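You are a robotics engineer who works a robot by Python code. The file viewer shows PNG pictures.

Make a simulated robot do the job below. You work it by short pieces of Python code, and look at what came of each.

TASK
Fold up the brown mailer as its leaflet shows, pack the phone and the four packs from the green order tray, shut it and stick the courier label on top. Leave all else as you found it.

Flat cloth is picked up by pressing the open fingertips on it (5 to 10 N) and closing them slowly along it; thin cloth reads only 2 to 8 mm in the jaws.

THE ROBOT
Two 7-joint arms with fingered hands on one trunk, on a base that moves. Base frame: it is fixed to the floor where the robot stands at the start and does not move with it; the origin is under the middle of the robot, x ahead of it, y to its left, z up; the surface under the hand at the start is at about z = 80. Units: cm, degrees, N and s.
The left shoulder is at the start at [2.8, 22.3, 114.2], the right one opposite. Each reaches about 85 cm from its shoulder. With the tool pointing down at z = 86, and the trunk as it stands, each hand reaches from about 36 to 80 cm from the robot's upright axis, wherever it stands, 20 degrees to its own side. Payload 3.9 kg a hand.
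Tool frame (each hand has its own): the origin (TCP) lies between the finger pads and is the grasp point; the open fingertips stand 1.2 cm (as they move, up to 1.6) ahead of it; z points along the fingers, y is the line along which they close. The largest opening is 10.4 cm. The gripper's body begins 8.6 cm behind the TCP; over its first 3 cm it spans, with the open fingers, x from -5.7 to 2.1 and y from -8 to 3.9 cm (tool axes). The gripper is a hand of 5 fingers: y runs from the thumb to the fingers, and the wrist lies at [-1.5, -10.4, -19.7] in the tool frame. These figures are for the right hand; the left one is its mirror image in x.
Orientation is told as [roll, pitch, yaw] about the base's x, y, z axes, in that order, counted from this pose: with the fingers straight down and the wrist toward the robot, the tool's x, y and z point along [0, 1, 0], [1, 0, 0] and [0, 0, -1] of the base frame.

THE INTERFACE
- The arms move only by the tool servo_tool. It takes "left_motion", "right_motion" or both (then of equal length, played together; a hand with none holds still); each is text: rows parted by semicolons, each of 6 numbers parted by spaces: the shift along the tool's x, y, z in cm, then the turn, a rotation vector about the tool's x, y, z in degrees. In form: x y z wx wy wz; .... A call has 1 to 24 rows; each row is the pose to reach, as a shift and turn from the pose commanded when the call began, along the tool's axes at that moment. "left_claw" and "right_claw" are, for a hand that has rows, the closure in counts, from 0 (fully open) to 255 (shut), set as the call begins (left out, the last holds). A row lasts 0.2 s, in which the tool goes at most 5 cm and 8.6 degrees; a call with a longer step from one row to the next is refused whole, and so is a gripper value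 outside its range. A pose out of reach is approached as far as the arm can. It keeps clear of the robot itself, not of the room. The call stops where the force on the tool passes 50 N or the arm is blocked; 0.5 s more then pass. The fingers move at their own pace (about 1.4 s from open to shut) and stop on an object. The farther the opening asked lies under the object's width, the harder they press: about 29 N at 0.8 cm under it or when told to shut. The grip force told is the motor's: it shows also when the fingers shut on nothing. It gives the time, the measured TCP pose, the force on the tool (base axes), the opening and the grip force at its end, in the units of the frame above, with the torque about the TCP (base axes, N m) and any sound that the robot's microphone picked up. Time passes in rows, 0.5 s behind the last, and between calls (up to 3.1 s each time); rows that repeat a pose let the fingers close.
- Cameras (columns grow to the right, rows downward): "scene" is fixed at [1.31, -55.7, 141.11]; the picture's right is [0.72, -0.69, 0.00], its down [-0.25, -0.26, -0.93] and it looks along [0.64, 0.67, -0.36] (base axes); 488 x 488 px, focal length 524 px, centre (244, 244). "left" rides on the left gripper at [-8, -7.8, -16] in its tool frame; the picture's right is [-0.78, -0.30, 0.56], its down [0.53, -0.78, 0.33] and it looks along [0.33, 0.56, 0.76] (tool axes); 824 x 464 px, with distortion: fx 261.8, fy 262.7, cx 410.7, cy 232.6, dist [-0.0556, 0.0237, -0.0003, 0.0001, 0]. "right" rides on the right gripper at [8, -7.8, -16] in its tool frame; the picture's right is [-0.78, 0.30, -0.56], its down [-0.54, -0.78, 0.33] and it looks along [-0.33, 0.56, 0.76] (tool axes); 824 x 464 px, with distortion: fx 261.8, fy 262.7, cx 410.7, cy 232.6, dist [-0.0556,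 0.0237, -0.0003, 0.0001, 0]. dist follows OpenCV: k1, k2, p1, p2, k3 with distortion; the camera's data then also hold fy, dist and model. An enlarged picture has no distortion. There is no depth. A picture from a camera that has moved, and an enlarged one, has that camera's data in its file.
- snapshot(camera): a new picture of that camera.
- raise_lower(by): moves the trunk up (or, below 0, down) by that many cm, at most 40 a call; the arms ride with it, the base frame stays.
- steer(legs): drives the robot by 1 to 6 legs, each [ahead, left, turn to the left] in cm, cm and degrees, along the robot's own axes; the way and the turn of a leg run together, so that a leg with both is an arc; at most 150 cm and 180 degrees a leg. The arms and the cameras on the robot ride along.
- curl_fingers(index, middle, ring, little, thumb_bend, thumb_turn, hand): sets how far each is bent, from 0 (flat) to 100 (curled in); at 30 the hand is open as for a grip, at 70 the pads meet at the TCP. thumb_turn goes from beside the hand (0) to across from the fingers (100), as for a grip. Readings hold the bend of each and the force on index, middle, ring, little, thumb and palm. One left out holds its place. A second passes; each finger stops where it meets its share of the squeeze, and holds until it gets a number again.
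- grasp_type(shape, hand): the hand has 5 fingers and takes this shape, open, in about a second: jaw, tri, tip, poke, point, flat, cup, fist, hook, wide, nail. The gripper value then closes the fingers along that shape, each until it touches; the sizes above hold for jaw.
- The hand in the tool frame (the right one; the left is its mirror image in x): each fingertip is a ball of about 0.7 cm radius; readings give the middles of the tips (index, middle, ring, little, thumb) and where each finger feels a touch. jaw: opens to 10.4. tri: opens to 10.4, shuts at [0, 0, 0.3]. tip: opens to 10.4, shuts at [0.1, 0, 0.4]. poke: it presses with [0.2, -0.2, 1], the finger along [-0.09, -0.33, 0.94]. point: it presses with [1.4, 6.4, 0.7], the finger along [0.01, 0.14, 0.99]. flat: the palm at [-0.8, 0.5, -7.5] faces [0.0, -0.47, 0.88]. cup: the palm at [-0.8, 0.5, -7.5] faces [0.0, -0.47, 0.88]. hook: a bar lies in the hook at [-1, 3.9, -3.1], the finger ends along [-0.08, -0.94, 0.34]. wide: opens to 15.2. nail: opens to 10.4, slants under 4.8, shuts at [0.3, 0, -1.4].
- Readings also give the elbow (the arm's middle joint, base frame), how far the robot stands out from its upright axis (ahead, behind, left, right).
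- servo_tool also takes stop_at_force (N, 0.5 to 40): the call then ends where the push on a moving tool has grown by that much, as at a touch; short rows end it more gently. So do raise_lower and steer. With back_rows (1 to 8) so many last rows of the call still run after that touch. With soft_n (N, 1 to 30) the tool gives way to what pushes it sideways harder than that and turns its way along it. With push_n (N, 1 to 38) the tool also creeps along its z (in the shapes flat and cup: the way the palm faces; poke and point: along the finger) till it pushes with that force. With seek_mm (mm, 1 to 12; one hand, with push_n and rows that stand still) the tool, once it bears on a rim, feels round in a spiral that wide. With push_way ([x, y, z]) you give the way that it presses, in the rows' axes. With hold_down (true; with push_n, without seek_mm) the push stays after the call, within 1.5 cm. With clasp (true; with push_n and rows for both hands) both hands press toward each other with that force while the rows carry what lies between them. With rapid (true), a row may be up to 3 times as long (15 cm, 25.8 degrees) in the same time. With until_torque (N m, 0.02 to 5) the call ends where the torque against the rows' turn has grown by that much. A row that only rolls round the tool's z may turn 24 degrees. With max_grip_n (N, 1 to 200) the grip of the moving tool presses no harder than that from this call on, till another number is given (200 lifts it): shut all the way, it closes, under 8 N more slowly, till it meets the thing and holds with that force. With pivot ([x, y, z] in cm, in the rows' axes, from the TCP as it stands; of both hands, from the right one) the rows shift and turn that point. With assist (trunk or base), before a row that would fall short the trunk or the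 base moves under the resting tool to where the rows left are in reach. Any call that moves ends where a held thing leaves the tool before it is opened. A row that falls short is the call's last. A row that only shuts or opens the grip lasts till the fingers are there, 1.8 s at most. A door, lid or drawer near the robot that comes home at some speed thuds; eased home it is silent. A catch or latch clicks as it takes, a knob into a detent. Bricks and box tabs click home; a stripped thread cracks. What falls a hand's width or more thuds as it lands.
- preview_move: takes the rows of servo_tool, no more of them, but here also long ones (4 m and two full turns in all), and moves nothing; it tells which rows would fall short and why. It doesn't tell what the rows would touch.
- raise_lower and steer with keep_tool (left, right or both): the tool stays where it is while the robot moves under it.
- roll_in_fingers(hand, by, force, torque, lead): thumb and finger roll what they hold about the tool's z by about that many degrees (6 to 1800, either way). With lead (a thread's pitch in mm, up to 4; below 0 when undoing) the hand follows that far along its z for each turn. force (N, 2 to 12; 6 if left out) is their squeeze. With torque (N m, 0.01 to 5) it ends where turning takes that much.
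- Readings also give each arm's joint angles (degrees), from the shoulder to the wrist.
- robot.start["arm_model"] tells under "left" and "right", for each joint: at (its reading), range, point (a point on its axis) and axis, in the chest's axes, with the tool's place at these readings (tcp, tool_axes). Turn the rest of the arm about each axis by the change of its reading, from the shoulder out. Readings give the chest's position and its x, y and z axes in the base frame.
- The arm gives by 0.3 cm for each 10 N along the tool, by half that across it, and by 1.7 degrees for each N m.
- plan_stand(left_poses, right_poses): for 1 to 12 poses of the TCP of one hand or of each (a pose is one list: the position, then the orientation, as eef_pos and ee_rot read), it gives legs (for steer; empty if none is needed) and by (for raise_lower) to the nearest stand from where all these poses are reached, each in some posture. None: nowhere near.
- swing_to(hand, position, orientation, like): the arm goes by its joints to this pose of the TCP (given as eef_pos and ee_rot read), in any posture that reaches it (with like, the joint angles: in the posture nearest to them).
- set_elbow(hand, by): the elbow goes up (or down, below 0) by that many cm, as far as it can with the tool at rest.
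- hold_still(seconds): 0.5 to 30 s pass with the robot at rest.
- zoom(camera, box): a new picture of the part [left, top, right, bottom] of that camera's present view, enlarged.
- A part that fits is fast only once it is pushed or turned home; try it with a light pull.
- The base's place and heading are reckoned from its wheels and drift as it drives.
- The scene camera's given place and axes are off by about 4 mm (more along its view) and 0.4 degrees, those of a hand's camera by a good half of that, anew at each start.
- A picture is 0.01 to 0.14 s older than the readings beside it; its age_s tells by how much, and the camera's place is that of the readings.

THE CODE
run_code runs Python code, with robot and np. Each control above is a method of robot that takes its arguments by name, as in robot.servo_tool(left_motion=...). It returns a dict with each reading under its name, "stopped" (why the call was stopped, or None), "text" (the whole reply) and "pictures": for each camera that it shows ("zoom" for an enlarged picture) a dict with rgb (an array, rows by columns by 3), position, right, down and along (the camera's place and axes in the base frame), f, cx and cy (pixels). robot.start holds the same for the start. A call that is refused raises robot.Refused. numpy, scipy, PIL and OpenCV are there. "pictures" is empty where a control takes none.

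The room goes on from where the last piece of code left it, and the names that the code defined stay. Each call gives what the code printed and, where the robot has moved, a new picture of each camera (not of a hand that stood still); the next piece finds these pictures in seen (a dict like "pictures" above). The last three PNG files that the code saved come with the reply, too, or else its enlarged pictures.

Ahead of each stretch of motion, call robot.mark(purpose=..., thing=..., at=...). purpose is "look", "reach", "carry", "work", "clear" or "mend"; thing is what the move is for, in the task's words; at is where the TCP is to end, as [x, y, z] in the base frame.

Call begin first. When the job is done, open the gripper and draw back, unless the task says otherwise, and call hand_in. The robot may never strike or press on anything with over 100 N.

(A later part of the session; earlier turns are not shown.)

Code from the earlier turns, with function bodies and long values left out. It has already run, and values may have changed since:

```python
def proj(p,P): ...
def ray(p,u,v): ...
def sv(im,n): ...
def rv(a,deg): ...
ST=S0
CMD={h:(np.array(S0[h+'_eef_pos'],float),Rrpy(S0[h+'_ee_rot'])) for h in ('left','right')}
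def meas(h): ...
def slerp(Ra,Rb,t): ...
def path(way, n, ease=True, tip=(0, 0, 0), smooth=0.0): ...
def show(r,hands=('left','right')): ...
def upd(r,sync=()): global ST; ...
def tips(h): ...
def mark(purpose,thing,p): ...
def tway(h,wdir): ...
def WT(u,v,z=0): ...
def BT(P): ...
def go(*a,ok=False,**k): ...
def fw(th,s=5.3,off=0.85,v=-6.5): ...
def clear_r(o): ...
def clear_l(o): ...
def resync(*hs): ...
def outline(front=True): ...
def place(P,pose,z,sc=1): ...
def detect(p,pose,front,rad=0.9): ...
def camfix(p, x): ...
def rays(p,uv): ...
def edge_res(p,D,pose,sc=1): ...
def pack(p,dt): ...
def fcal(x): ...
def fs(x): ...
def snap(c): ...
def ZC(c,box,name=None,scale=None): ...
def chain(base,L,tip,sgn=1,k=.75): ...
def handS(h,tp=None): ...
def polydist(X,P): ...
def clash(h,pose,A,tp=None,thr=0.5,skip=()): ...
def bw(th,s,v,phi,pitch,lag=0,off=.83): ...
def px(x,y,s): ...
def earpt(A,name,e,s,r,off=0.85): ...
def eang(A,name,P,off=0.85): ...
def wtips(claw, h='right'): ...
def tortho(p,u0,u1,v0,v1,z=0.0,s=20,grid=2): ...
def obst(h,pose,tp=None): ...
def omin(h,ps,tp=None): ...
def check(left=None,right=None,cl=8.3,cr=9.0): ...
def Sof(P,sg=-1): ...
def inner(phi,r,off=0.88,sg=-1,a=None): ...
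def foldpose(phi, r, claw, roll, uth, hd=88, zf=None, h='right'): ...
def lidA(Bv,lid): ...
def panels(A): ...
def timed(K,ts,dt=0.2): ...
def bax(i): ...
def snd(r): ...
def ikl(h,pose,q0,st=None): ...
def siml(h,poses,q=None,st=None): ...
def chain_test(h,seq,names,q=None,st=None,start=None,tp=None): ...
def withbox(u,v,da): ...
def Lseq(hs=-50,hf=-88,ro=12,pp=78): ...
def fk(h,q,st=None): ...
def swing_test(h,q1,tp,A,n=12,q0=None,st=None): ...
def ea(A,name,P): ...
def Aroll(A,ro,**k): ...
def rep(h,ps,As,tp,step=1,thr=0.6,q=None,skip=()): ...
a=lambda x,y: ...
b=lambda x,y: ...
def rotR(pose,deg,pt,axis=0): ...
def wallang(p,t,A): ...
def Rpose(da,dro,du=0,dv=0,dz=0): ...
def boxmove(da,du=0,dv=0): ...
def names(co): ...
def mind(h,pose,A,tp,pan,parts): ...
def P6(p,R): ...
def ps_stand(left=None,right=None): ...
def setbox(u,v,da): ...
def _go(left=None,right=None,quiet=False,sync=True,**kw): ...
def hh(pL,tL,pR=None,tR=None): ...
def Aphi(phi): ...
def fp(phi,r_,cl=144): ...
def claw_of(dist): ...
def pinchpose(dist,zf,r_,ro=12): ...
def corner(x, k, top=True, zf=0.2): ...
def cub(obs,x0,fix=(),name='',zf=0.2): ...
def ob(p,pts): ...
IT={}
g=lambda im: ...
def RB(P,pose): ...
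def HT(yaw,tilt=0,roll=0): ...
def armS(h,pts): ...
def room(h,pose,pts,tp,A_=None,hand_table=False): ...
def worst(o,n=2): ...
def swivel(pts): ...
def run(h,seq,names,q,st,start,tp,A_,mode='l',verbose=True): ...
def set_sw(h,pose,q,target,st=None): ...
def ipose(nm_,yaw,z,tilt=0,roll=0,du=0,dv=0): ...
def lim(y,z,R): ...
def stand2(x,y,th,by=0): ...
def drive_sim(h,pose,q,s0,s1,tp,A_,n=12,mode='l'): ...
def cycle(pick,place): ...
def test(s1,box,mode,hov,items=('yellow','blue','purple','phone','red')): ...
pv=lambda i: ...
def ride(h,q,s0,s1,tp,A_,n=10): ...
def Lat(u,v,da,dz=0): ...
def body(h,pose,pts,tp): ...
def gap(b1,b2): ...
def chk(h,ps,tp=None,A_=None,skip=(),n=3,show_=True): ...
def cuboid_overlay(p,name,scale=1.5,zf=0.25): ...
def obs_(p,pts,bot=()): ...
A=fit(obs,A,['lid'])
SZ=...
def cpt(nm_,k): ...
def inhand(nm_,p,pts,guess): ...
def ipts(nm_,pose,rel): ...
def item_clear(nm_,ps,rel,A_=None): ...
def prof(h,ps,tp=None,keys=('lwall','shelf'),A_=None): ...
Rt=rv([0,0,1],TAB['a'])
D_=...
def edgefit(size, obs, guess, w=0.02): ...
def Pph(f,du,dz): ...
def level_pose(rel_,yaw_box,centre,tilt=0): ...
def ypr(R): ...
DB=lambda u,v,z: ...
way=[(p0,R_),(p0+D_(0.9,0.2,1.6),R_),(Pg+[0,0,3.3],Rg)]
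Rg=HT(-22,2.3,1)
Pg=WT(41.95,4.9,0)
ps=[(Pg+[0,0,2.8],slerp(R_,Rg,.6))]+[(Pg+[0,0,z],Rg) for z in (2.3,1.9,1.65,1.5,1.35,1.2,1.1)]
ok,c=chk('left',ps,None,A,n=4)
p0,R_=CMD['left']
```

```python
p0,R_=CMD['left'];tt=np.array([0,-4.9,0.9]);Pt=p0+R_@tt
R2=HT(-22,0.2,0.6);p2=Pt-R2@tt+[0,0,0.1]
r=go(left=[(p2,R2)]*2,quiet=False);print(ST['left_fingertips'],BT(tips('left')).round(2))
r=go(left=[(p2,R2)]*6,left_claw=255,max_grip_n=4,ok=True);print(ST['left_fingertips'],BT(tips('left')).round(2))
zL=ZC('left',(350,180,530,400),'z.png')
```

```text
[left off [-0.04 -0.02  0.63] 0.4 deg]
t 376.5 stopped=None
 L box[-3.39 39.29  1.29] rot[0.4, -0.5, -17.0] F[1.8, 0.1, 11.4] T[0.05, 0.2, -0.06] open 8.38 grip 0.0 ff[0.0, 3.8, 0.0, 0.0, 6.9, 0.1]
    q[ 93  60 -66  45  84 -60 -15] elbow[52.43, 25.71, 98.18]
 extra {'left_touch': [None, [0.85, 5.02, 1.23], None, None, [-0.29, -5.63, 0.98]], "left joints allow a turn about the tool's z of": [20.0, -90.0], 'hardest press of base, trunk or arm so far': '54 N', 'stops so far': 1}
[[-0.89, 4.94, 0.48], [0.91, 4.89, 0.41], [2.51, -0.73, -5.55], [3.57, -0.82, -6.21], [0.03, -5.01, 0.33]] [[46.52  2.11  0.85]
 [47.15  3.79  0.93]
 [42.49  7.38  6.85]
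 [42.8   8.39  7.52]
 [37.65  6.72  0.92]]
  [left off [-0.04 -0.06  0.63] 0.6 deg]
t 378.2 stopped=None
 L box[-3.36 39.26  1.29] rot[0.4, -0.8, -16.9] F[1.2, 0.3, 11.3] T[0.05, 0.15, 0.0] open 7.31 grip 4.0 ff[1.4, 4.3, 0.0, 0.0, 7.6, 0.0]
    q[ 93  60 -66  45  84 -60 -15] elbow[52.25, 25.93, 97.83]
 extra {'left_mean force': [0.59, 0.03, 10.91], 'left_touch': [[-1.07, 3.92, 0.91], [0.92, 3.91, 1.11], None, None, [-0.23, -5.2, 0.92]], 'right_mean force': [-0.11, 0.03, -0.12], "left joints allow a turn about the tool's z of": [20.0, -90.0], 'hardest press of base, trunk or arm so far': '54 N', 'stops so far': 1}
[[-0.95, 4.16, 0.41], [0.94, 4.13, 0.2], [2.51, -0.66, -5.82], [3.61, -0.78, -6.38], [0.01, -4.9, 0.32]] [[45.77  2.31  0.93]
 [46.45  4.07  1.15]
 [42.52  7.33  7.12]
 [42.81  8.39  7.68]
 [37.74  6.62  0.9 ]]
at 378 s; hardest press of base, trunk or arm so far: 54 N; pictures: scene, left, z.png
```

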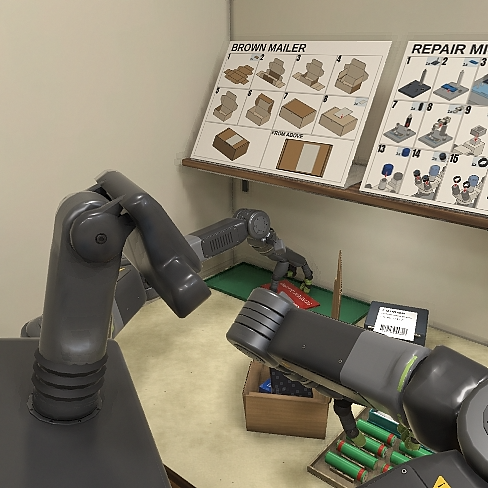

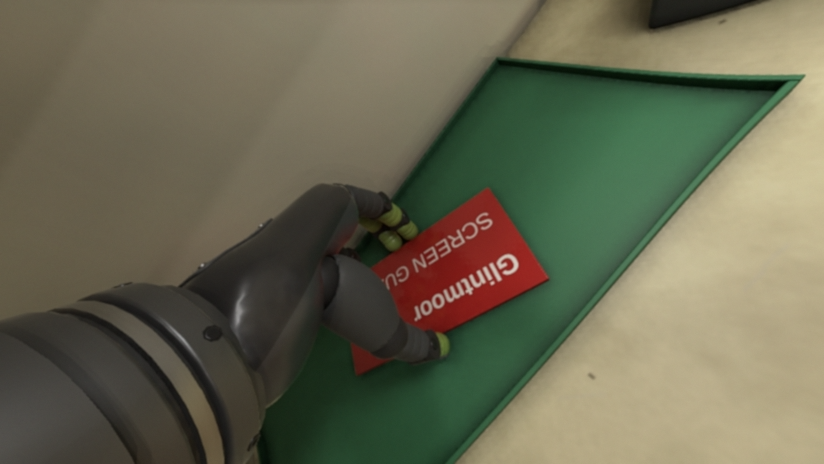

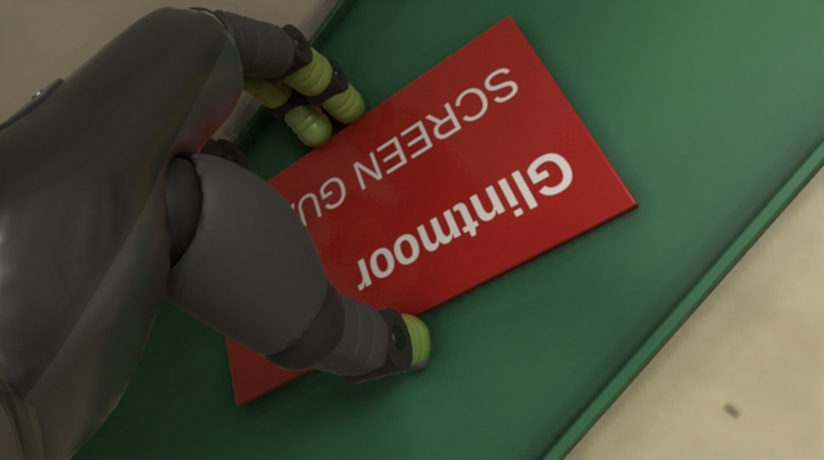

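```python
p0,R_=CMD['left'];tn=np.array([0,4.1,1.1]);Pn=p0+R_@tn
ps=[]
for ti,up in ((-1.3,.12),(-2.8,.22),(-4.8,.29),(-6.8,.32),(-8,.32)):
    R=HT(-22,ti,0.6);ps.append((Pn+[0,0,up]-R@tn,R))
ok,c=chk('left',ps,None,A,n=3)
if ok and c>0.3:
    mark('work','red pack (screen guard)',ps[-1][0])
    r=go(left=ps,ok=True);print(ST['left_fingertips'],BT(tips('left')).round(2))
zL=ZC('left',(350,180,570,400),'z.png');zS=ZC('scene',(255,265,330,320),'zs.png')
```

```text
chk left l [102  47 -68  20  82 -69 -25] e0.0 sw 69 el [ 56  19 100] bwall/middleP 1.3 shelf/wrist 3.3 table/elbow 10.8
  chk left m [102  47 -68  20  82 -69 -25] e0.0 sw 70 el [ 56  19 100] bwall/middleP 1.3 shelf/wrist 3.3 table/elbow 10.8
  [left resynced; off by [0.04 0.03 0.26]]
t 379.7 stopped=stopped in row 5 (left hand): the held thing left the tool; the commanded pose is now the measured one
 L box[-3.22 39.5   1.82] rot[0.5, 5.2, -16.7] F[0.9, -0.3, 0.8] T[0.02, -0.03, 0.02] open 5.09 grip 3.9 ff[0.8, 0.2, 0.0, 0.0, 0.0, 0.0]
    q[ 99  53 -67  33  82 -67 -20] elbow[54.74, 22.47, 99.2]
 extra {'left_touch': [[-1.36, 3.3, 1.17], None, None, None, None], "left joints allow a turn about the tool's z of": [0.0, -80.0], 'hardest press of base, trunk or arm so far': '54 N', 'stops so far': 1, 'stopped in row 5 (left hand)': 'the held thing left the tool; the commanded pose is now the measured one'}
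[[-0.76, 3.21, 0.36], [0.89, 2.94, 0.36], [2.5, -0.57, -6.21], [3.61, -0.71, -6.78], [0.0, -3.36, 0.26]] [[45.19  2.88  1.16]
 [45.56  4.51  1.2 ]
 [43.45  7.03  8.08]
 [43.79  8.09  8.67]
 [39.42  6.03  1.87]]
at 380 s; hardest press of base, trunk or arm so far: 54 N; pictures: scene, left, z.png, zs.png
```

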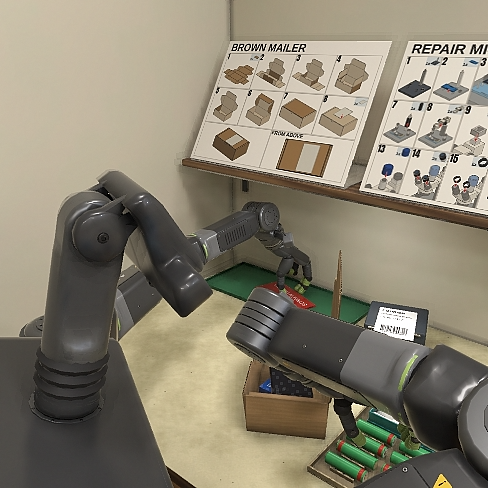

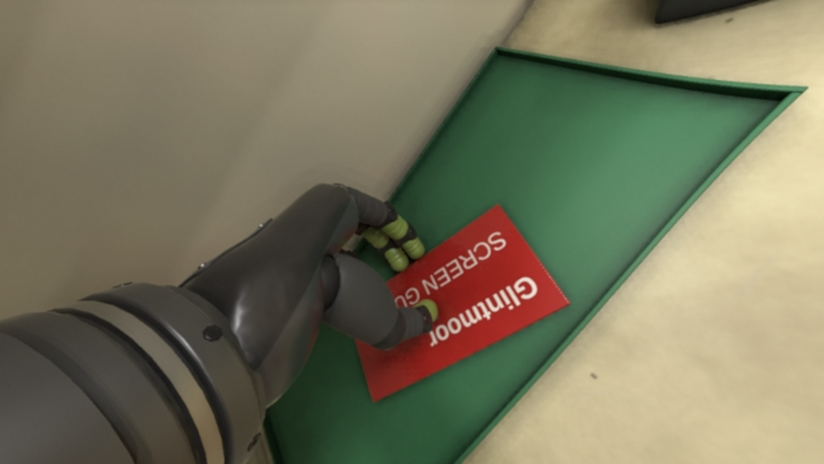

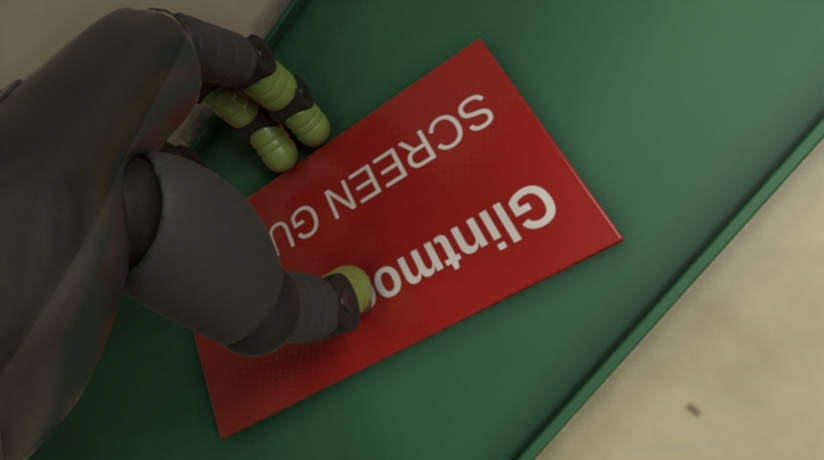

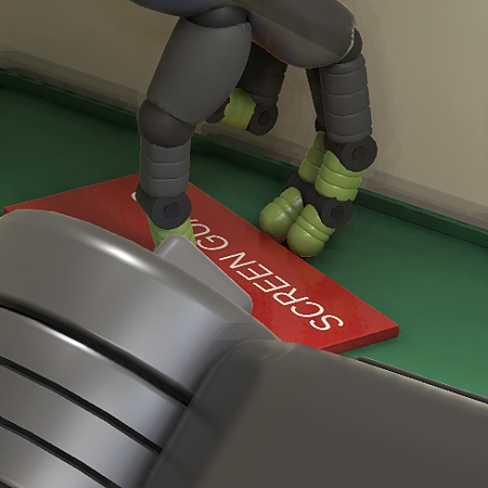

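```python
pL=snap('left')
im=tortho(pL,30,52,-17,18,z=0.63,s=26,grid=1);im=np.clip(im.astype(float)*1.3,0,255).astype(np.uint8);sv(im,'o.png')
zL=ZC('left',(380,230,480,330),'z.png');zS=ZC('scene',(255,265,330,320),'zs.png')
```

```text
at 382 s; hardest press of base, trunk or arm so far: 54 N; pictures: o.png, z.png, zs.png
```

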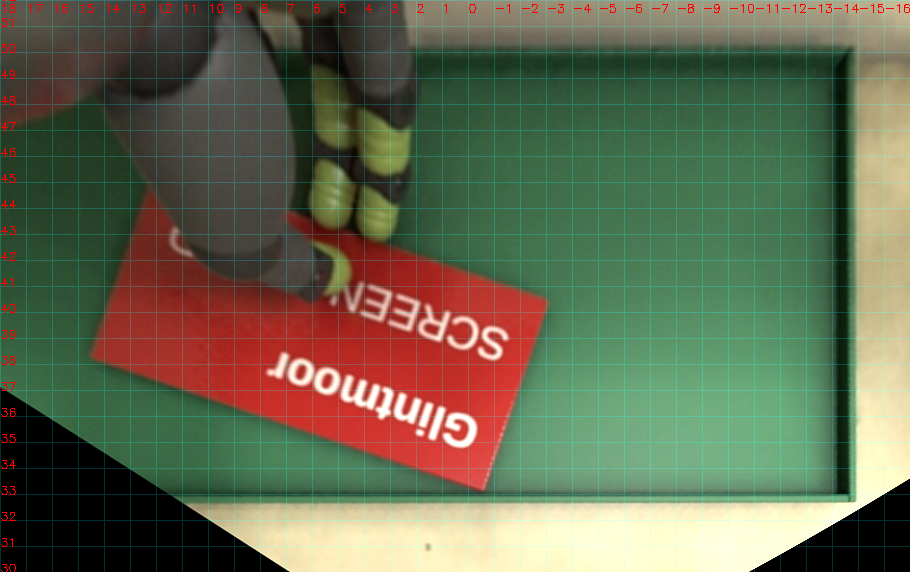

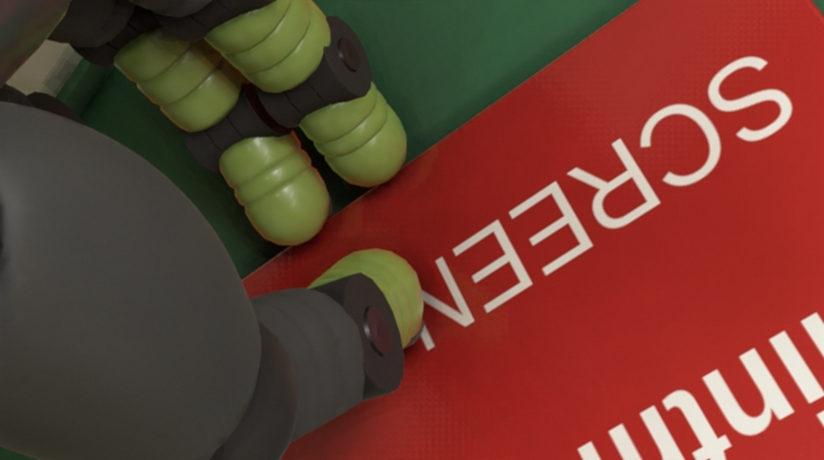

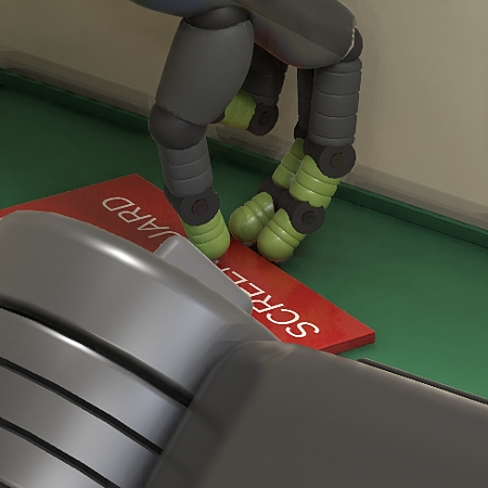

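```python
IT['red']=np.array([39.35,5.75,-18.6,7.75,15.95,0.63])
p0,R_=CMD['left'];Rg=HT(-18.6,0.3,0.6);Pg=WT(40.33,8.6,0)
ps=[(p0+[0,0,0.3],R_),(p0*.75+(Pg+[0,0,2.6])*.25+[0,0,.3],slerp(R_,Rg,.25)),(p0*.4+(Pg+[0,0,2.6])*.6+[0,0,.1],slerp(R_,Rg,.6)),(Pg+[0,0,2.4],Rg),(Pg+[0,0,2.1],Rg)]
tpT=np.array([[-0.89,4.94,0.45],[0.91,4.89,0.41],[2.51,-0.73,-5.55],[3.57,-0.82,-6.21],[0.0,-4.98,0.31]])
Rd=HT(2,0.3,0.6);Pd=WT(39.45,-3.3,1.3)
dr=path([(Pg+[0,0,1.3],Rg),(WT(40.2,4.5,1.3),HT(-7,.3,.6)),(Pd,Rd)],12)
ok,c=chk('left',ps+[(Pg+[0,0,1.3],Rg)]+dr,tpT,A,n=4)
if ok and c>0.8:
    mark('mend','red pack (screen guard)',Pg+[0,0,1.3])
    r=go(left=ps,left_claw=48,max_grip_n=20);print(ST['left_fingertips'],BT(tips('left')).round(2))
    zL=ZC('left',(330,150,630,410),'z.png')
    im=tortho(zL,30,50,-5,17,z=0.63,s=32,grid=1);im=np.clip(im.astype(float)*1.3,0,255).astype(np.uint8);sv(im,'o.png')
```

```text
chk left l [ 94  60 -72  69  59 -67  39] e0.0 sw 80 el [53 26 98] bwall/middleP 1.3 shelf/wrist 3.1 dL/cam 3.3 lwall/elbow 7.9
  chk left m [ 94  60 -72  69  59 -67  39] e0.0 sw 80 el [53 26 98] bwall/middleP 1.3 shelf/wrist 3.1 dL/cam 3.3 lwall/elbow 7.9
  [left off [-0.09 -0.04 -0.04] 0.4 deg]
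t 383.8 stopped=None
 L box[-7.67 39.48  2.06] rot[0.4, 0.0, -13.4] F[-0.1, -0.8, -0.2] T[0.01, -0.01, -0.01] open 8.23 grip 0.1 ff[0.1, 0.0, 0.1, 0.0, 0.1, 0.0]
    q[ 92  67 -65  52  83 -62 -10] elbow[50.04, 29.05, 98.42]
 extra {"left joints allow a turn about the tool's z of": [20.0, -100.0], 'hardest press of base, trunk or arm so far': '54 N', 'stops so far': 1}
[[-0.85, 4.86, 0.36], [0.91, 4.92, 0.43], [2.49, -0.73, -5.61], [3.57, -0.74, -6.12], [0.01, -4.97, 0.35]] [[44.58  6.21  1.69]
 [45.19  7.86  1.64]
 [40.33 11.13  7.69]
 [40.67 12.15  8.2 ]
 [35.54 10.17  1.71]]
at 384 s; hardest press of base, trunk or arm so far: 54 N; pictures: scene, left, z.png, o.png
```

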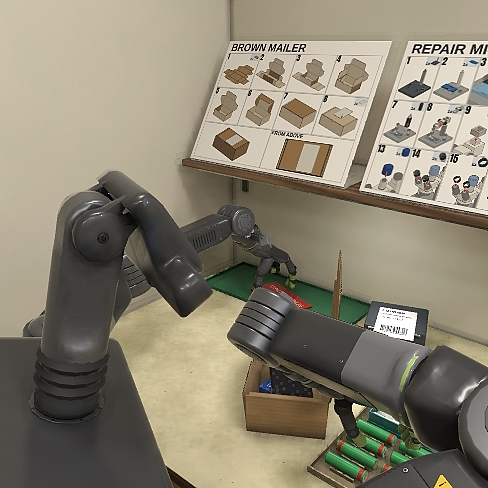

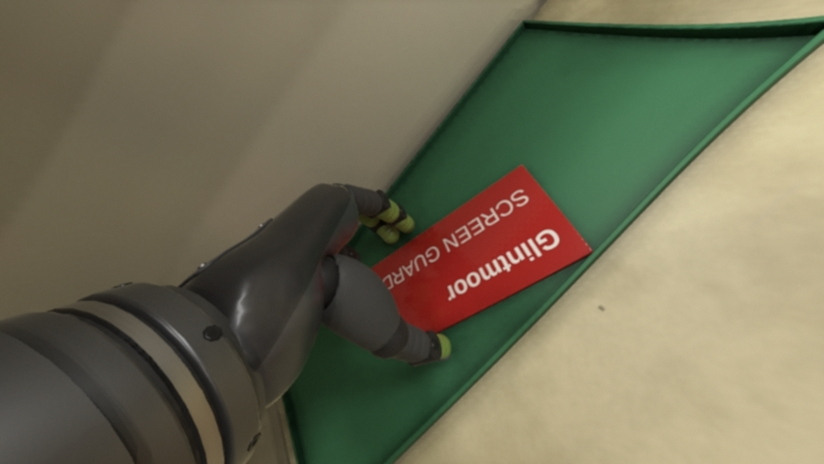

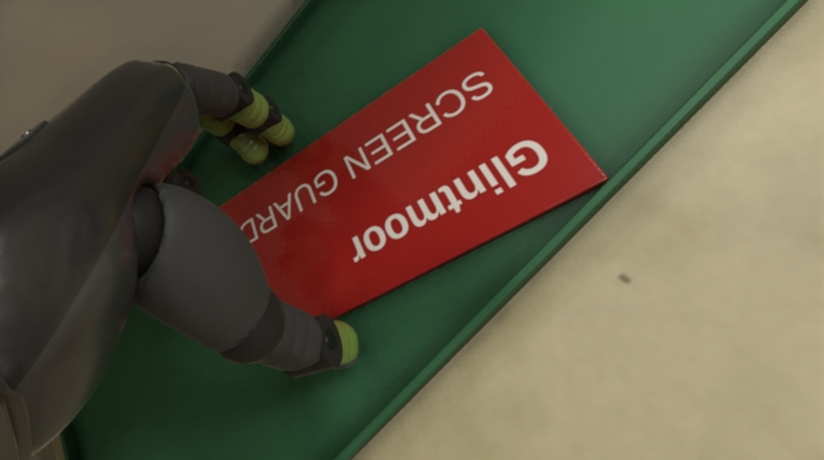

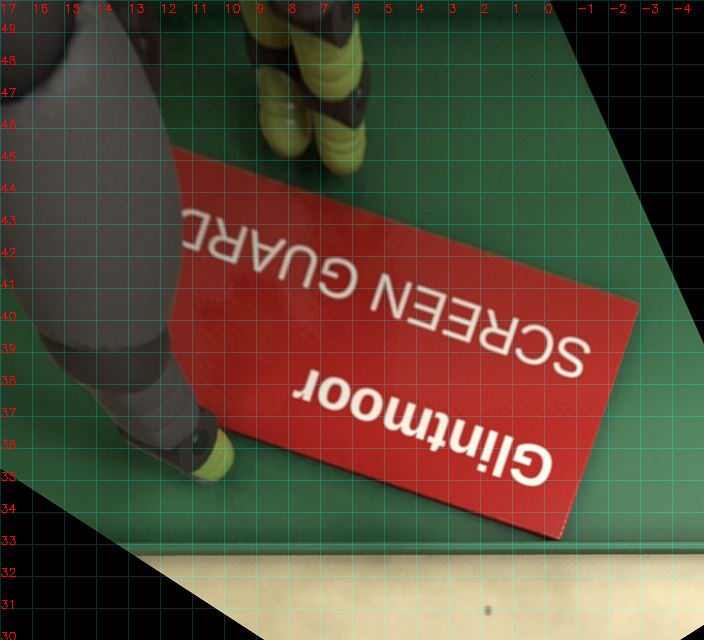

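```python
p0,R_=CMD['left'];p0=p0+D_(0.12,0,0)
r=go(left=[(p0+[0,0,-z],R_) for z in (0.35,0.6,0.75,0.9,1.05)],stop_at_force=3);t=BT(tips('left'));print(t.round(2))
if t[[0,1,4],2].max()<1.25:
    p0,R_=CMD['left'];p1=p0+[0,0,-0.42]
    r=go(left=[(p0+[0,0,-0.3],R_)]+[(p1,R_)]*7,left_claw=255,max_grip_n=2.5,ok=True);print(ST['left_fingertips'],BT(tips('left')).round(2))
    tf=np.array(ST['left_fingertips']);gapw=min(tf[0,1],tf[1,1])-tf[4,1];print('gap',gapw)
zL=ZC('left',(330,150,630,410),'z.png')
```

```text
[left resynced; off by [-0.14  0.01  0.39]]
t 385.4 stopped=stopped in row 5 (left hand): the force on the tool changed by as much as was asked; the commanded pose now lies on the row's line, as far along as the tool got
 L box[-7.68 39.58  1.44] rot[0.4, -0.4, -13.4] F[-0.4, 0.4, 1.2] T[-0.01, -0.04, 0.02] open 8.23 grip 0.0 ff[0.1, 0.3, 0.0, 0.0, 0.1, 0.1]
    q[ 91  67 -64  52  83 -61 -10] elbow[49.91, 28.77, 97.81]
 extra {"left joints allow a turn about the tool's z of": [20.0, -100.0], 'hardest press of base, trunk or arm so far': '54 N', 'stops so far': 1, 'stopped in row 5 (left hand)': "the force on the tool changed by as much as was asked; the commanded pose now lies on the row's line, as far along as the tool got"}
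[[44.65  6.27  1.11]
 [45.3   7.79  1.07]
 [40.37 11.19  7.06]
 [40.7  12.22  7.58]
 [35.61 10.22  1.06]]
  [left off [ 0.14 -0.16  0.48] 0.1 deg]
t 387.2 stopped=None
 L box[-7.47 39.59  1.5 ] rot[0.3, -0.5, -13.4] F[0.1, 0.5, 6.1] T[0.02, 0.04, -0.03] open 7.33 grip 2.8 ff[2.3, 2.6, 0.0, 0.0, 4.8, 0.1]
    q[ 90  66 -64  51  83 -60 -11] elbow[50.03, 28.69, 97.79]
 extra {'left_mean force': [1.14, 0.12, 6.35], 'left_touch': [[-0.81, 3.83, 0.71], [1.0, 4.28, 1.15], None, None, [-0.14, -4.57, 0.91]], 'right_mean force': [-0.28, 0.1, -0.2], "left joints allow a turn about the tool's z of": [20.0, -100.0], 'hardest press of base, trunk or arm so far': '54 N', 'stops so far': 1}
[[-0.86, 4.33, 0.49], [0.77, 4.4, 0.37], [2.47, -0.72, -5.84], [3.55, -0.72, -6.38], [0.04, -4.51, 0.3]] [[44.27  6.25  1.04]
 [44.86  7.78  1.17]
 [40.49 11.01  7.35]
 [40.83 12.03  7.89]
 [36.18  9.93  1.16]]
gap 8.84
at 387 s; hardest press of base, trunk or arm so far: 54 N; pictures: scene, left, z.png
```

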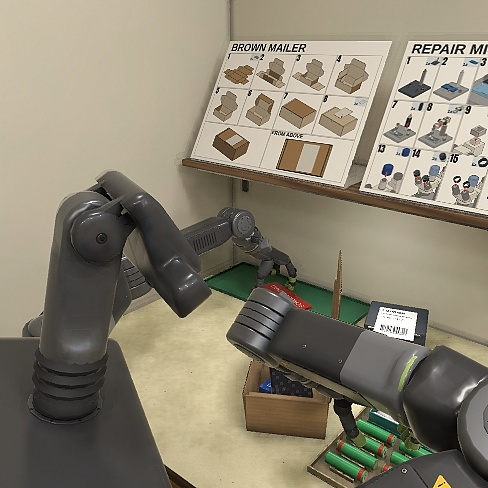

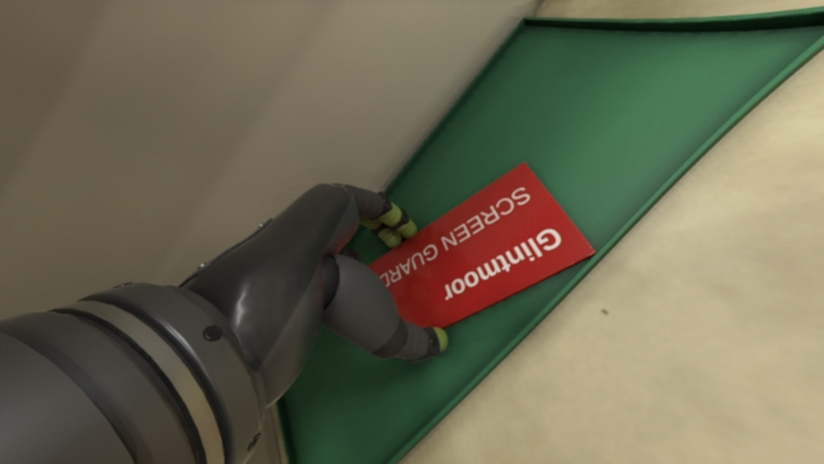

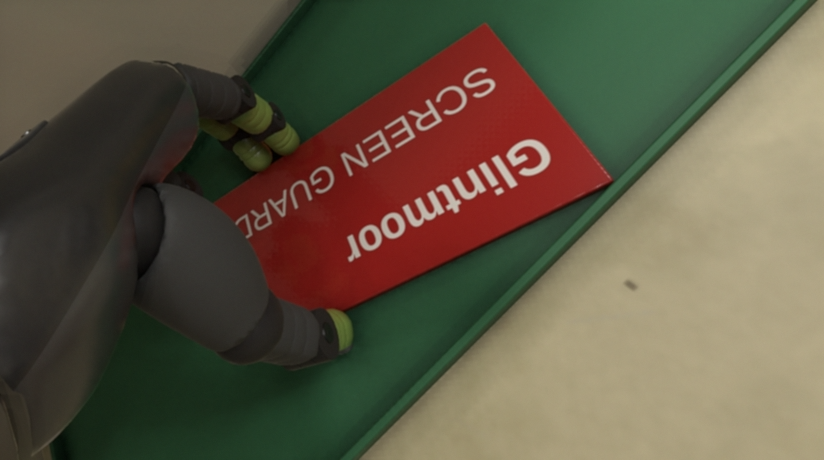

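```python
c0=CMD['left'];zc=BT(c0[0])[2]
dr=path([c0,(WT(40.45,7.2,zc),HT(-13,.3,.6)),(WT(40.1,3.0,zc),HT(-4,.3,.6)),(WT(39.5,-3.25,zc),HT(1,.3,.6))],14,smooth=.3)
ok,c=chk('left',dr,None,A,n=4)
if ok and c>0.8 and gapw>8.5:
    mark('work','red pack (screen guard)',dr[-1][0])
    r=go(left=dr,push_n=6,push_way=tway('left',[0,0,-1]),ok=True);print(ST['left_fingertips'],BT(tips('left')).round(2))
pL=snap('left')
im=tortho(pL,30,52,-19,8,z=0.63,s=30,grid=1);im=np.clip(im.astype(float)*1.2,0,255).astype(np.uint8);sv(im,'o.png')
```

```text
chk left l [ 93  60 -71  68  59 -67  38] e0.0 sw 79 el [53 26 97] dL/cam 3.3 bwall/middleP 3.8 shelf/wrist 5.1 lwall/elbow 8.0
  chk left m [ 93  60 -71  68  59 -67  38] e0.0 sw 79 el [53 26 97] dL/cam 3.3 bwall/middleP 3.8 shelf/wrist 5.1 lwall/elbow 8.0
  [left resynced; off by [ 0.17 -0.01  0.39]]
t 390.5 stopped=None
 L box[ 2.19 32.89  1.41] rot[1.0, -0.2, 6.4] F[1.1, 2.7, 6.0] T[0.02, -0.1, -0.01] open 7.51 grip 2.2 ff[4.0, 1.7, 0.1, 0.0, 3.7, 0.0]
    q[ 92  60 -69  68  58 -68  37] elbow[52.86, 25.55, 97.19]
 extra {'left_touch': [[-1.04, 4.21, 0.93], [0.83, 3.94, 0.84], None, None, [-0.01, -4.22, 0.76]], "left joints allow a turn about the tool's z of": [60.0, -80.0], 'hardest press of base, trunk or arm so far': '54 N', 'stops so far': 1}
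[[-0.79, 4.33, 0.37], [0.94, 4.33, 0.43], [2.53, -0.74, -6.02], [3.72, -0.73, -6.65], [0.04, -4.51, 0.3]] [[44.01 -3.97  1.04]
 [43.98 -2.24  1.01]
 [38.86 -0.87  7.47]
 [38.84  0.31  8.12]
 [35.16 -3.32  1.1 ]]
at 390 s; hardest press of base, trunk or arm so far: 54 N; pictures: scene, left, o.png
```

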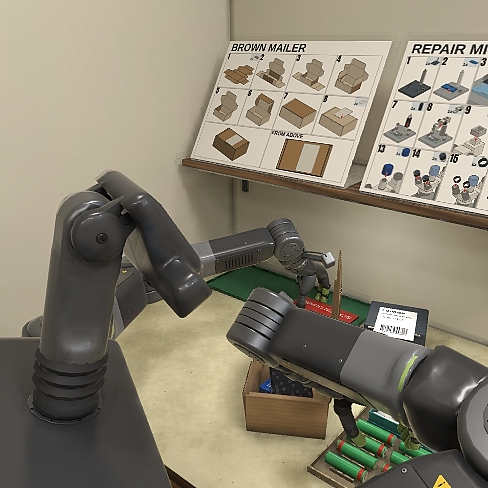

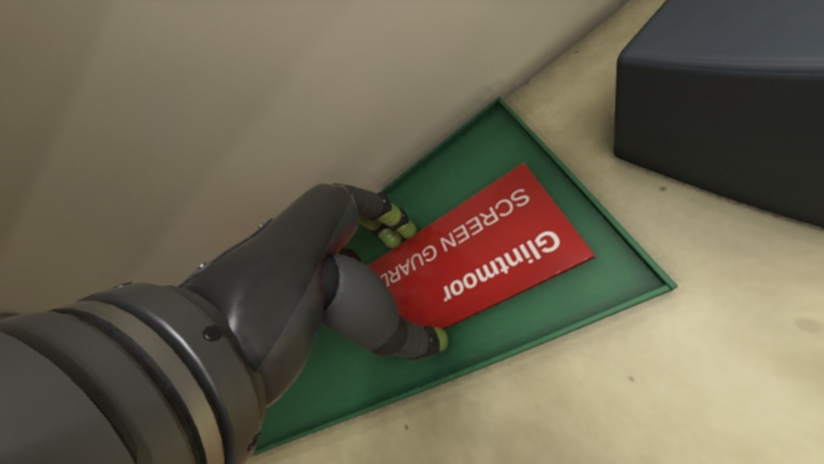

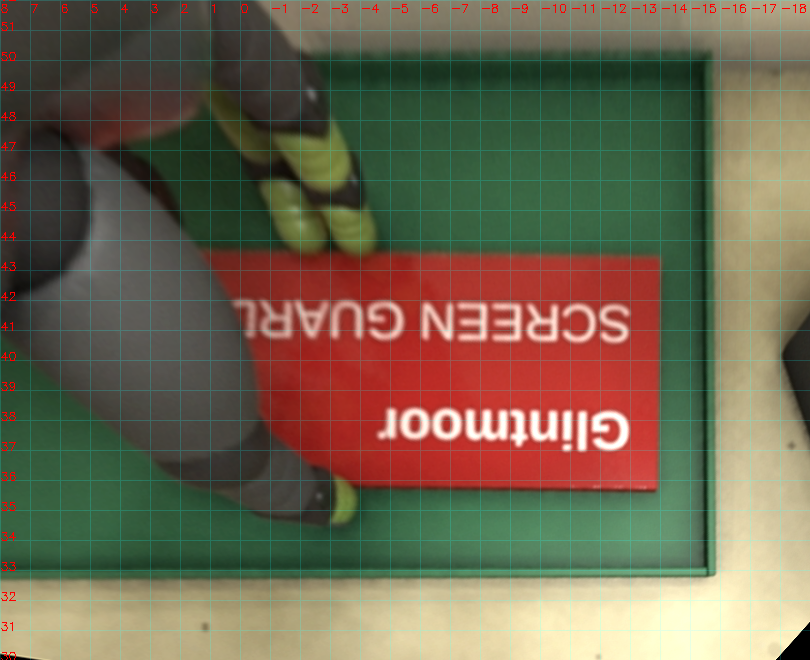

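```python
IT['red']=np.array([39.65,-5.95,-0.7,7.75,15.95,0.63]);TRAY0=np.array(IT['tray']).copy();IT['tray']=np.array(IT['tray'],float);IT['tray'][1]-=1.0
def Rlean(yawh,psi,lam):
    d=Rt@np.array([np.sin(np.radians(psi)),-np.cos(np.radians(psi)),0]);ax=np.cross([0,0,-1],d);return rv(ax/np.linalg.norm(ax),lam)@HT(yawh)
tth=np.array([0,-6.0,0.1]);tnl=tth+[-0.35,-0.66,0.58]
Rg=Rlean(58,0,6);Pg=WT(39.2,3.1,2.2)-Rg@tnl;print(BT(Pg),BT(Pg+Rg@tth),ypr(Rg))
tpC=np.array([[-0.8,-0.6,-4.5],[0.9,-0.6,-4.8],[2.51,-0.73,-5.55],[3.57,-0.82,-6.21],tth])
p0,R_=CMD['left'];p0=p0.copy()
way=[(p0,R_),(p0+[0,0,1.6],R_),((p0+Pg)/2+[0,0,1.6],slerp(R_,Rg,.5)),(Pg+[0,0,0.9],Rg)]
ps=[(p0+[0,0,0.1],R_)]+path(way,10,smooth=.2)
print([BT(p+tpT@R.T)[[0,1,4],2].round(1).tolist() for p,R in ps])
ok,c=chk('left',ps,np.array([[-0.73,5.95,0.23],[0.9,6.01,0.3],[2.5,-0.7,-5.5],[3.6,-0.8,-6],[-0.1,-5.97,0.07]]),A,n=4)
ex=[(WT(39.2,3.1,0.4)-Rg@tnl,Rg),(WT(39.0,-1.9,0.4)-Rg@tnl,Rg),(WT(39.0,-2.1,2.9)-Rg@tnl,Rg),(WT(35.5,-1.8,2.9)-Rlean(69,12,6)@tnl,Rlean(69,12,6)),(WT(31.9,-2.2,2.9)-Rlean(80,25,6)@tnl,Rlean(80,25,6))]
ok2,c2=chk('left',ps+ex,tpC,A,n=4)
```

```text
[42.43244547  8.97259505  2.26651102] [39.25292988  3.9017278   2.69892981] [117.1  -5.1  -3.2]
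[[1.1, 1.1, 1.2], [2.5, 2.6, 2.6], [2.6, 2.7, 2.8], [2.7, 2.7, 2.9], [2.8, 2.8, 3.1], [2.8, 2.8, 3.3], [2.7, 2.7, 3.3], [2.6, 2.6, 3.3], [2.5, 2.5, 3.3], [2.4, 2.4, 3.3], [2.3, 2.3, 3.3]]
  chk left l [101  48 -70  34  45 -84  69] e0.0 sw 72 el [ 56  20 100] shelf/wrist 2.2 bwall/cam 3.3 dL/cam 3.4 bwall/index 3.5
  chk left m [101  48 -70  34  45 -84  69] e0.0 sw 72 el [ 56  20 100] shelf/wrist 2.2 bwall/cam 3.3 dL/cam 3.4 bwall/index 3.5
  chk left l [  96   59  -71   70   50 -110  109] e0.0 sw 77 el [53 25 98] shelf/wrist 2.2 bwall/cam 3.3 dL/cam 3.4 bwall/indexP 5.0
  chk left m [  94   58  -67   70   48 -111  108] e0.0 sw 75 el [53 25 98] shelf/wrist 2.2 bwall/cam 3.3 dL/cam 3.4 bwall/indexP 5.0
at 390 s; hardest press of base, trunk or arm so far: 54 N; pictures: scene
```

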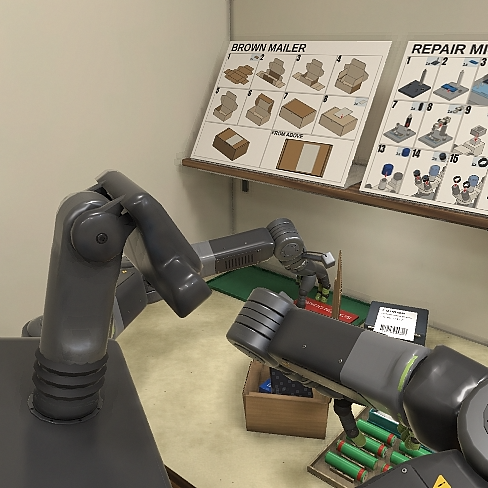

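```python
CMD['left']=(CMD['left'][0]+[0,0,-0.33],CMD['left'][1])
mark('reach','red pack (screen guard)',WT(39.2,3.1,0.4)-Rg@tnl)
r=go(left=ps,left_claw=0,max_grip_n=30)
r=robot.curl_fingers(hand='left',index=92,middle=92,thumb_bend=30);upd(r);show(r,['left']);print(ST['left_fingertips'],BT(tips('left')).round(2))
zL=ZC('left',(395,310,505,400),'z.png');pL=snap('left')
im=tortho(pL,30,48,-18,8,z=0.63,s=30,grid=1);im=np.clip(im.astype(float)*1.2,0,255).astype(np.uint8);sv(im,'o.png')
uv=proj(snap('scene'),tips('left')[4]);print(uv);zS=ZC('scene',(uv[0]-20,uv[1]-22,uv[0]+25,uv[1]+23),'zs.png')
```

```text
[left off [ 0.    0.02 -0.02] 0.5 deg]
t 393.7 stopped=None
 L box[-6.9  41.58  3.15] rot[-2.9, 5.4, 63.3] F[0.3, 0.2, -0.5] T[-0.02, -0.01, 0.0] open 10.15 grip 0.0 ff[0.0, 0.0, 0.1, 0.0, 0.0, 0.0]
    q[100  49 -66  35  43 -85  69] elbow[55.73, 20.14, 99.6]
 extra {"left joints allow a turn about the tool's z of": [80.0, -10.0], 'hardest press of base, trunk or arm so far': '54 N', 'stops so far': 1}
t 395.0 stopped=None
 L box[-6.87 41.56  3.12] rot[-2.9, 5.5, 63.3] F[0.2, 1.1, -0.4] T[0.02, 0.01, 0.01] open 4.68 grip 0.1 ff[0.1, 0.0, 0.0, 0.0, 0.0, 0.1]
    q[100  49 -66  35  43 -85  69] elbow[55.94, 20.3, 99.66]
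 extra {'left_mean force': [-0.2, -0.04, 0.15], 'right_mean force': [0.15, 0.07, -0.12], 'hardest press of base, trunk or arm so far': '54 N', 'stops so far': 1}
[[-0.64, 0.2, 0.19], [0.99, 0.34, -0.85], [2.56, -0.71, -5.65], [3.54, -0.78, -6.24], [-0.14, -5.95, 0.2]] [[43.08  8.77  2.94]
 [41.78  9.85  3.88]
 [39.93 10.3   8.68]
 [39.06 10.82  9.22]
 [39.42  3.83  3.5 ]]
[285.94849561 288.34004634]
at 395 s; hardest press of base, trunk or arm so far: 54 N; pictures: scene, left, z.png, o.png, zs.png
```

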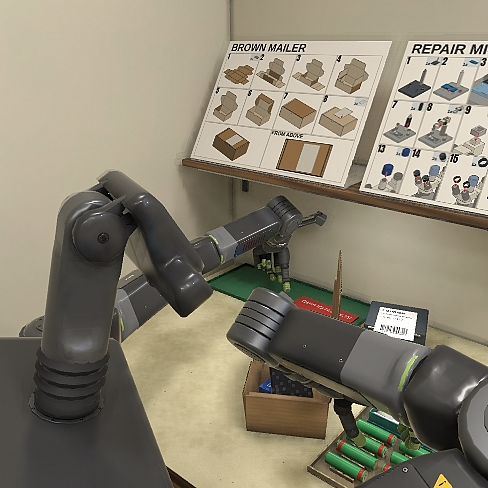

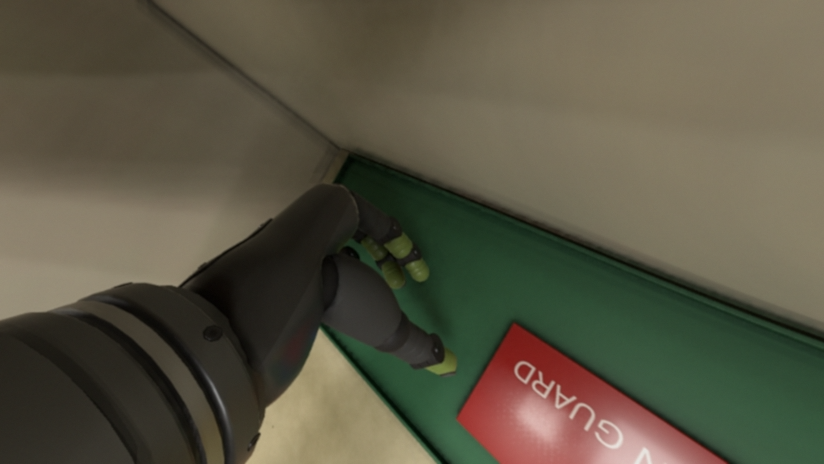

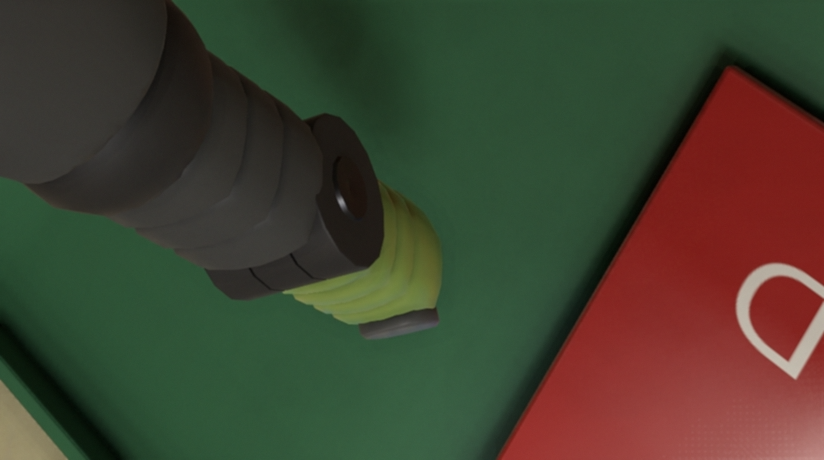

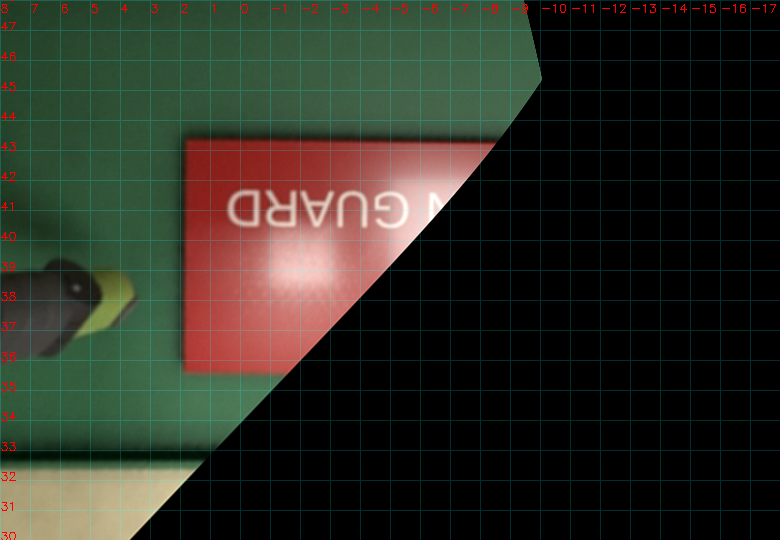

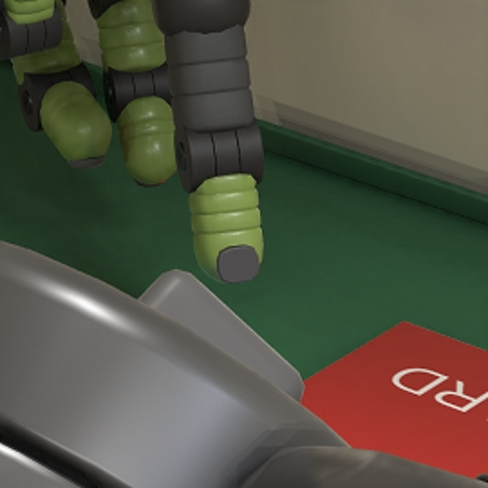

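```python
print(r['text'][:1500])
pL=snap('left');sv(pL['rgb'],'l.png')
m=meas('left');O,d=ray(zL,439,322);O2,d2=ray(zL,365,339)
for O_,d_ in((O,d),(O2,d2)):
    o=m[1].T@(O_-m[0]);dd=m[1].T@d_;print([(o+dd*(z-o[2])/dd[2]).round(2) for z in(0.6,0.8)])
```

```text
t: 395.0
left_eef_pos: [92.34, 25.59, 83.12]
left_ee_rot: [-2.9, 5.5, 63.3]
left_contact_force: [0.2, 1.1, -0.4]
left_mean force: [-0.2, -0.04, 0.15]
left_wrist_torque: [0.02, 0.01, 0.01]
left_opening: 4.68
left_grip_force: 0.1
left_shape: fingers
left_bend: [72.0, 75.0, 95.0, 96.0, 33.0, 97.0]
left_finger forces: [0.1, 0.0, 0.0, 0.0, 0.0, 0.1]
left_fingertips: [[-0.64, 0.2, 0.19], [0.99, 0.34, -0.85], [2.56, -0.71, -5.65], [3.54, -0.78, -6.24], [-0.14, -5.95, 0.2]]
left_joint angles: [99.8, 48.6, -66.5, 35.3, 43.1, -85.3, 68.9]
left_elbow: [55.94, 20.3, 99.66]
right_eef_pos: [51.47, -29.7, 93.84]
right_ee_rot: [-0.8, -14.8, -43.9]
right_contact_force: [0.7, 0.3, 0.1]
right_mean force: [0.15, 0.07, -0.12]
right_wrist_torque: [-0.05, 0.04, -0.03]
right_opening: 4.21
right_grip_force: 0.0
right_shape: wide
right_bend: [54.0, 54.0, 54.0, 54.0, 54.0, 100.0]
right_finger forces: [0.1, 0.0, 0.0, 0.0, 0.1, 0.0]
right_fingertips: [[0.55, 2.79, 0.35], [-1.05, 2.76, 0.47], [-2.77, 2.84, -0.03], [-4.29, 3.07, -1.25], [0.09, -2.93, 0.33]]
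right_joint angles: [128.1, 11.7, -89.9, 121.0, -107.5, 115.5, -56.4]
right_elbow: [35.78, -50.03, 114.05]
trunk travel left (down, up): [-13.4, 25.8]
robot x, y, heading: [10.91, -11.38, -21.2]
stands out: [65.2, 43.6, 69.5, 32.8]
chest position: [14.44, -12.77, 101.14]
chest axes: [[0.9058, -0.3517, -0.2362], [0.3615, 0.9324, -0.0021], [0.221, -0.0835, 0.9717]]
hardest press of base, trunk or arm so far: 54 N
stops so far: 1
[array([-0.23, -7.02,  0.6 ]), array([-0.14, -7.01,  0.8 ])]
[array([ 0.83, -6.87,  0.6 ]), array([ 0.94, -6.86,  0.8 ])]
at 395 s; hardest press of base, trunk or arm so far: 54 N; pictures: l.png
```

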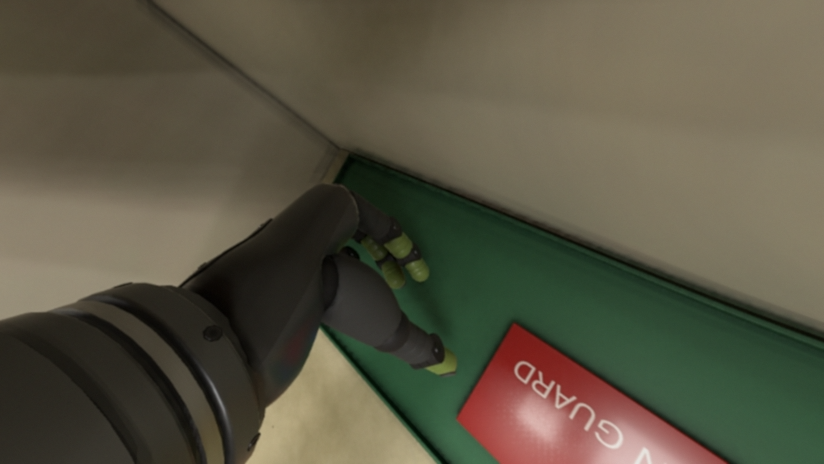

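```python
r=robot.curl_fingers(hand='left',index=95,middle=95);upd(r);print(ST['left_bend'],ST['left_finger forces'],ST['left_fingertips'],BT(tips('left')).round(2))
```

```text
[82.0, 93.0, 95.0, 96.0, 33.0, 98.0] [0.0, 0.0, 0.0, 0.1, 0.1, 0.0] [[-0.36, -1.49, -1.87], [1.06, -1.47, -4.38], [2.56, -0.71, -5.65], [3.54, -0.78, -6.24], [-0.14, -5.95, 0.2]] [[41.97  7.72  5.14]
 [40.79  8.75  7.56]
 [39.93 10.31  8.68]
 [39.06 10.83  9.22]
 [39.42  3.84  3.5 ]]
at 396 s; hardest press of base, trunk or arm so far: 54 N; pictures: scene, left
```

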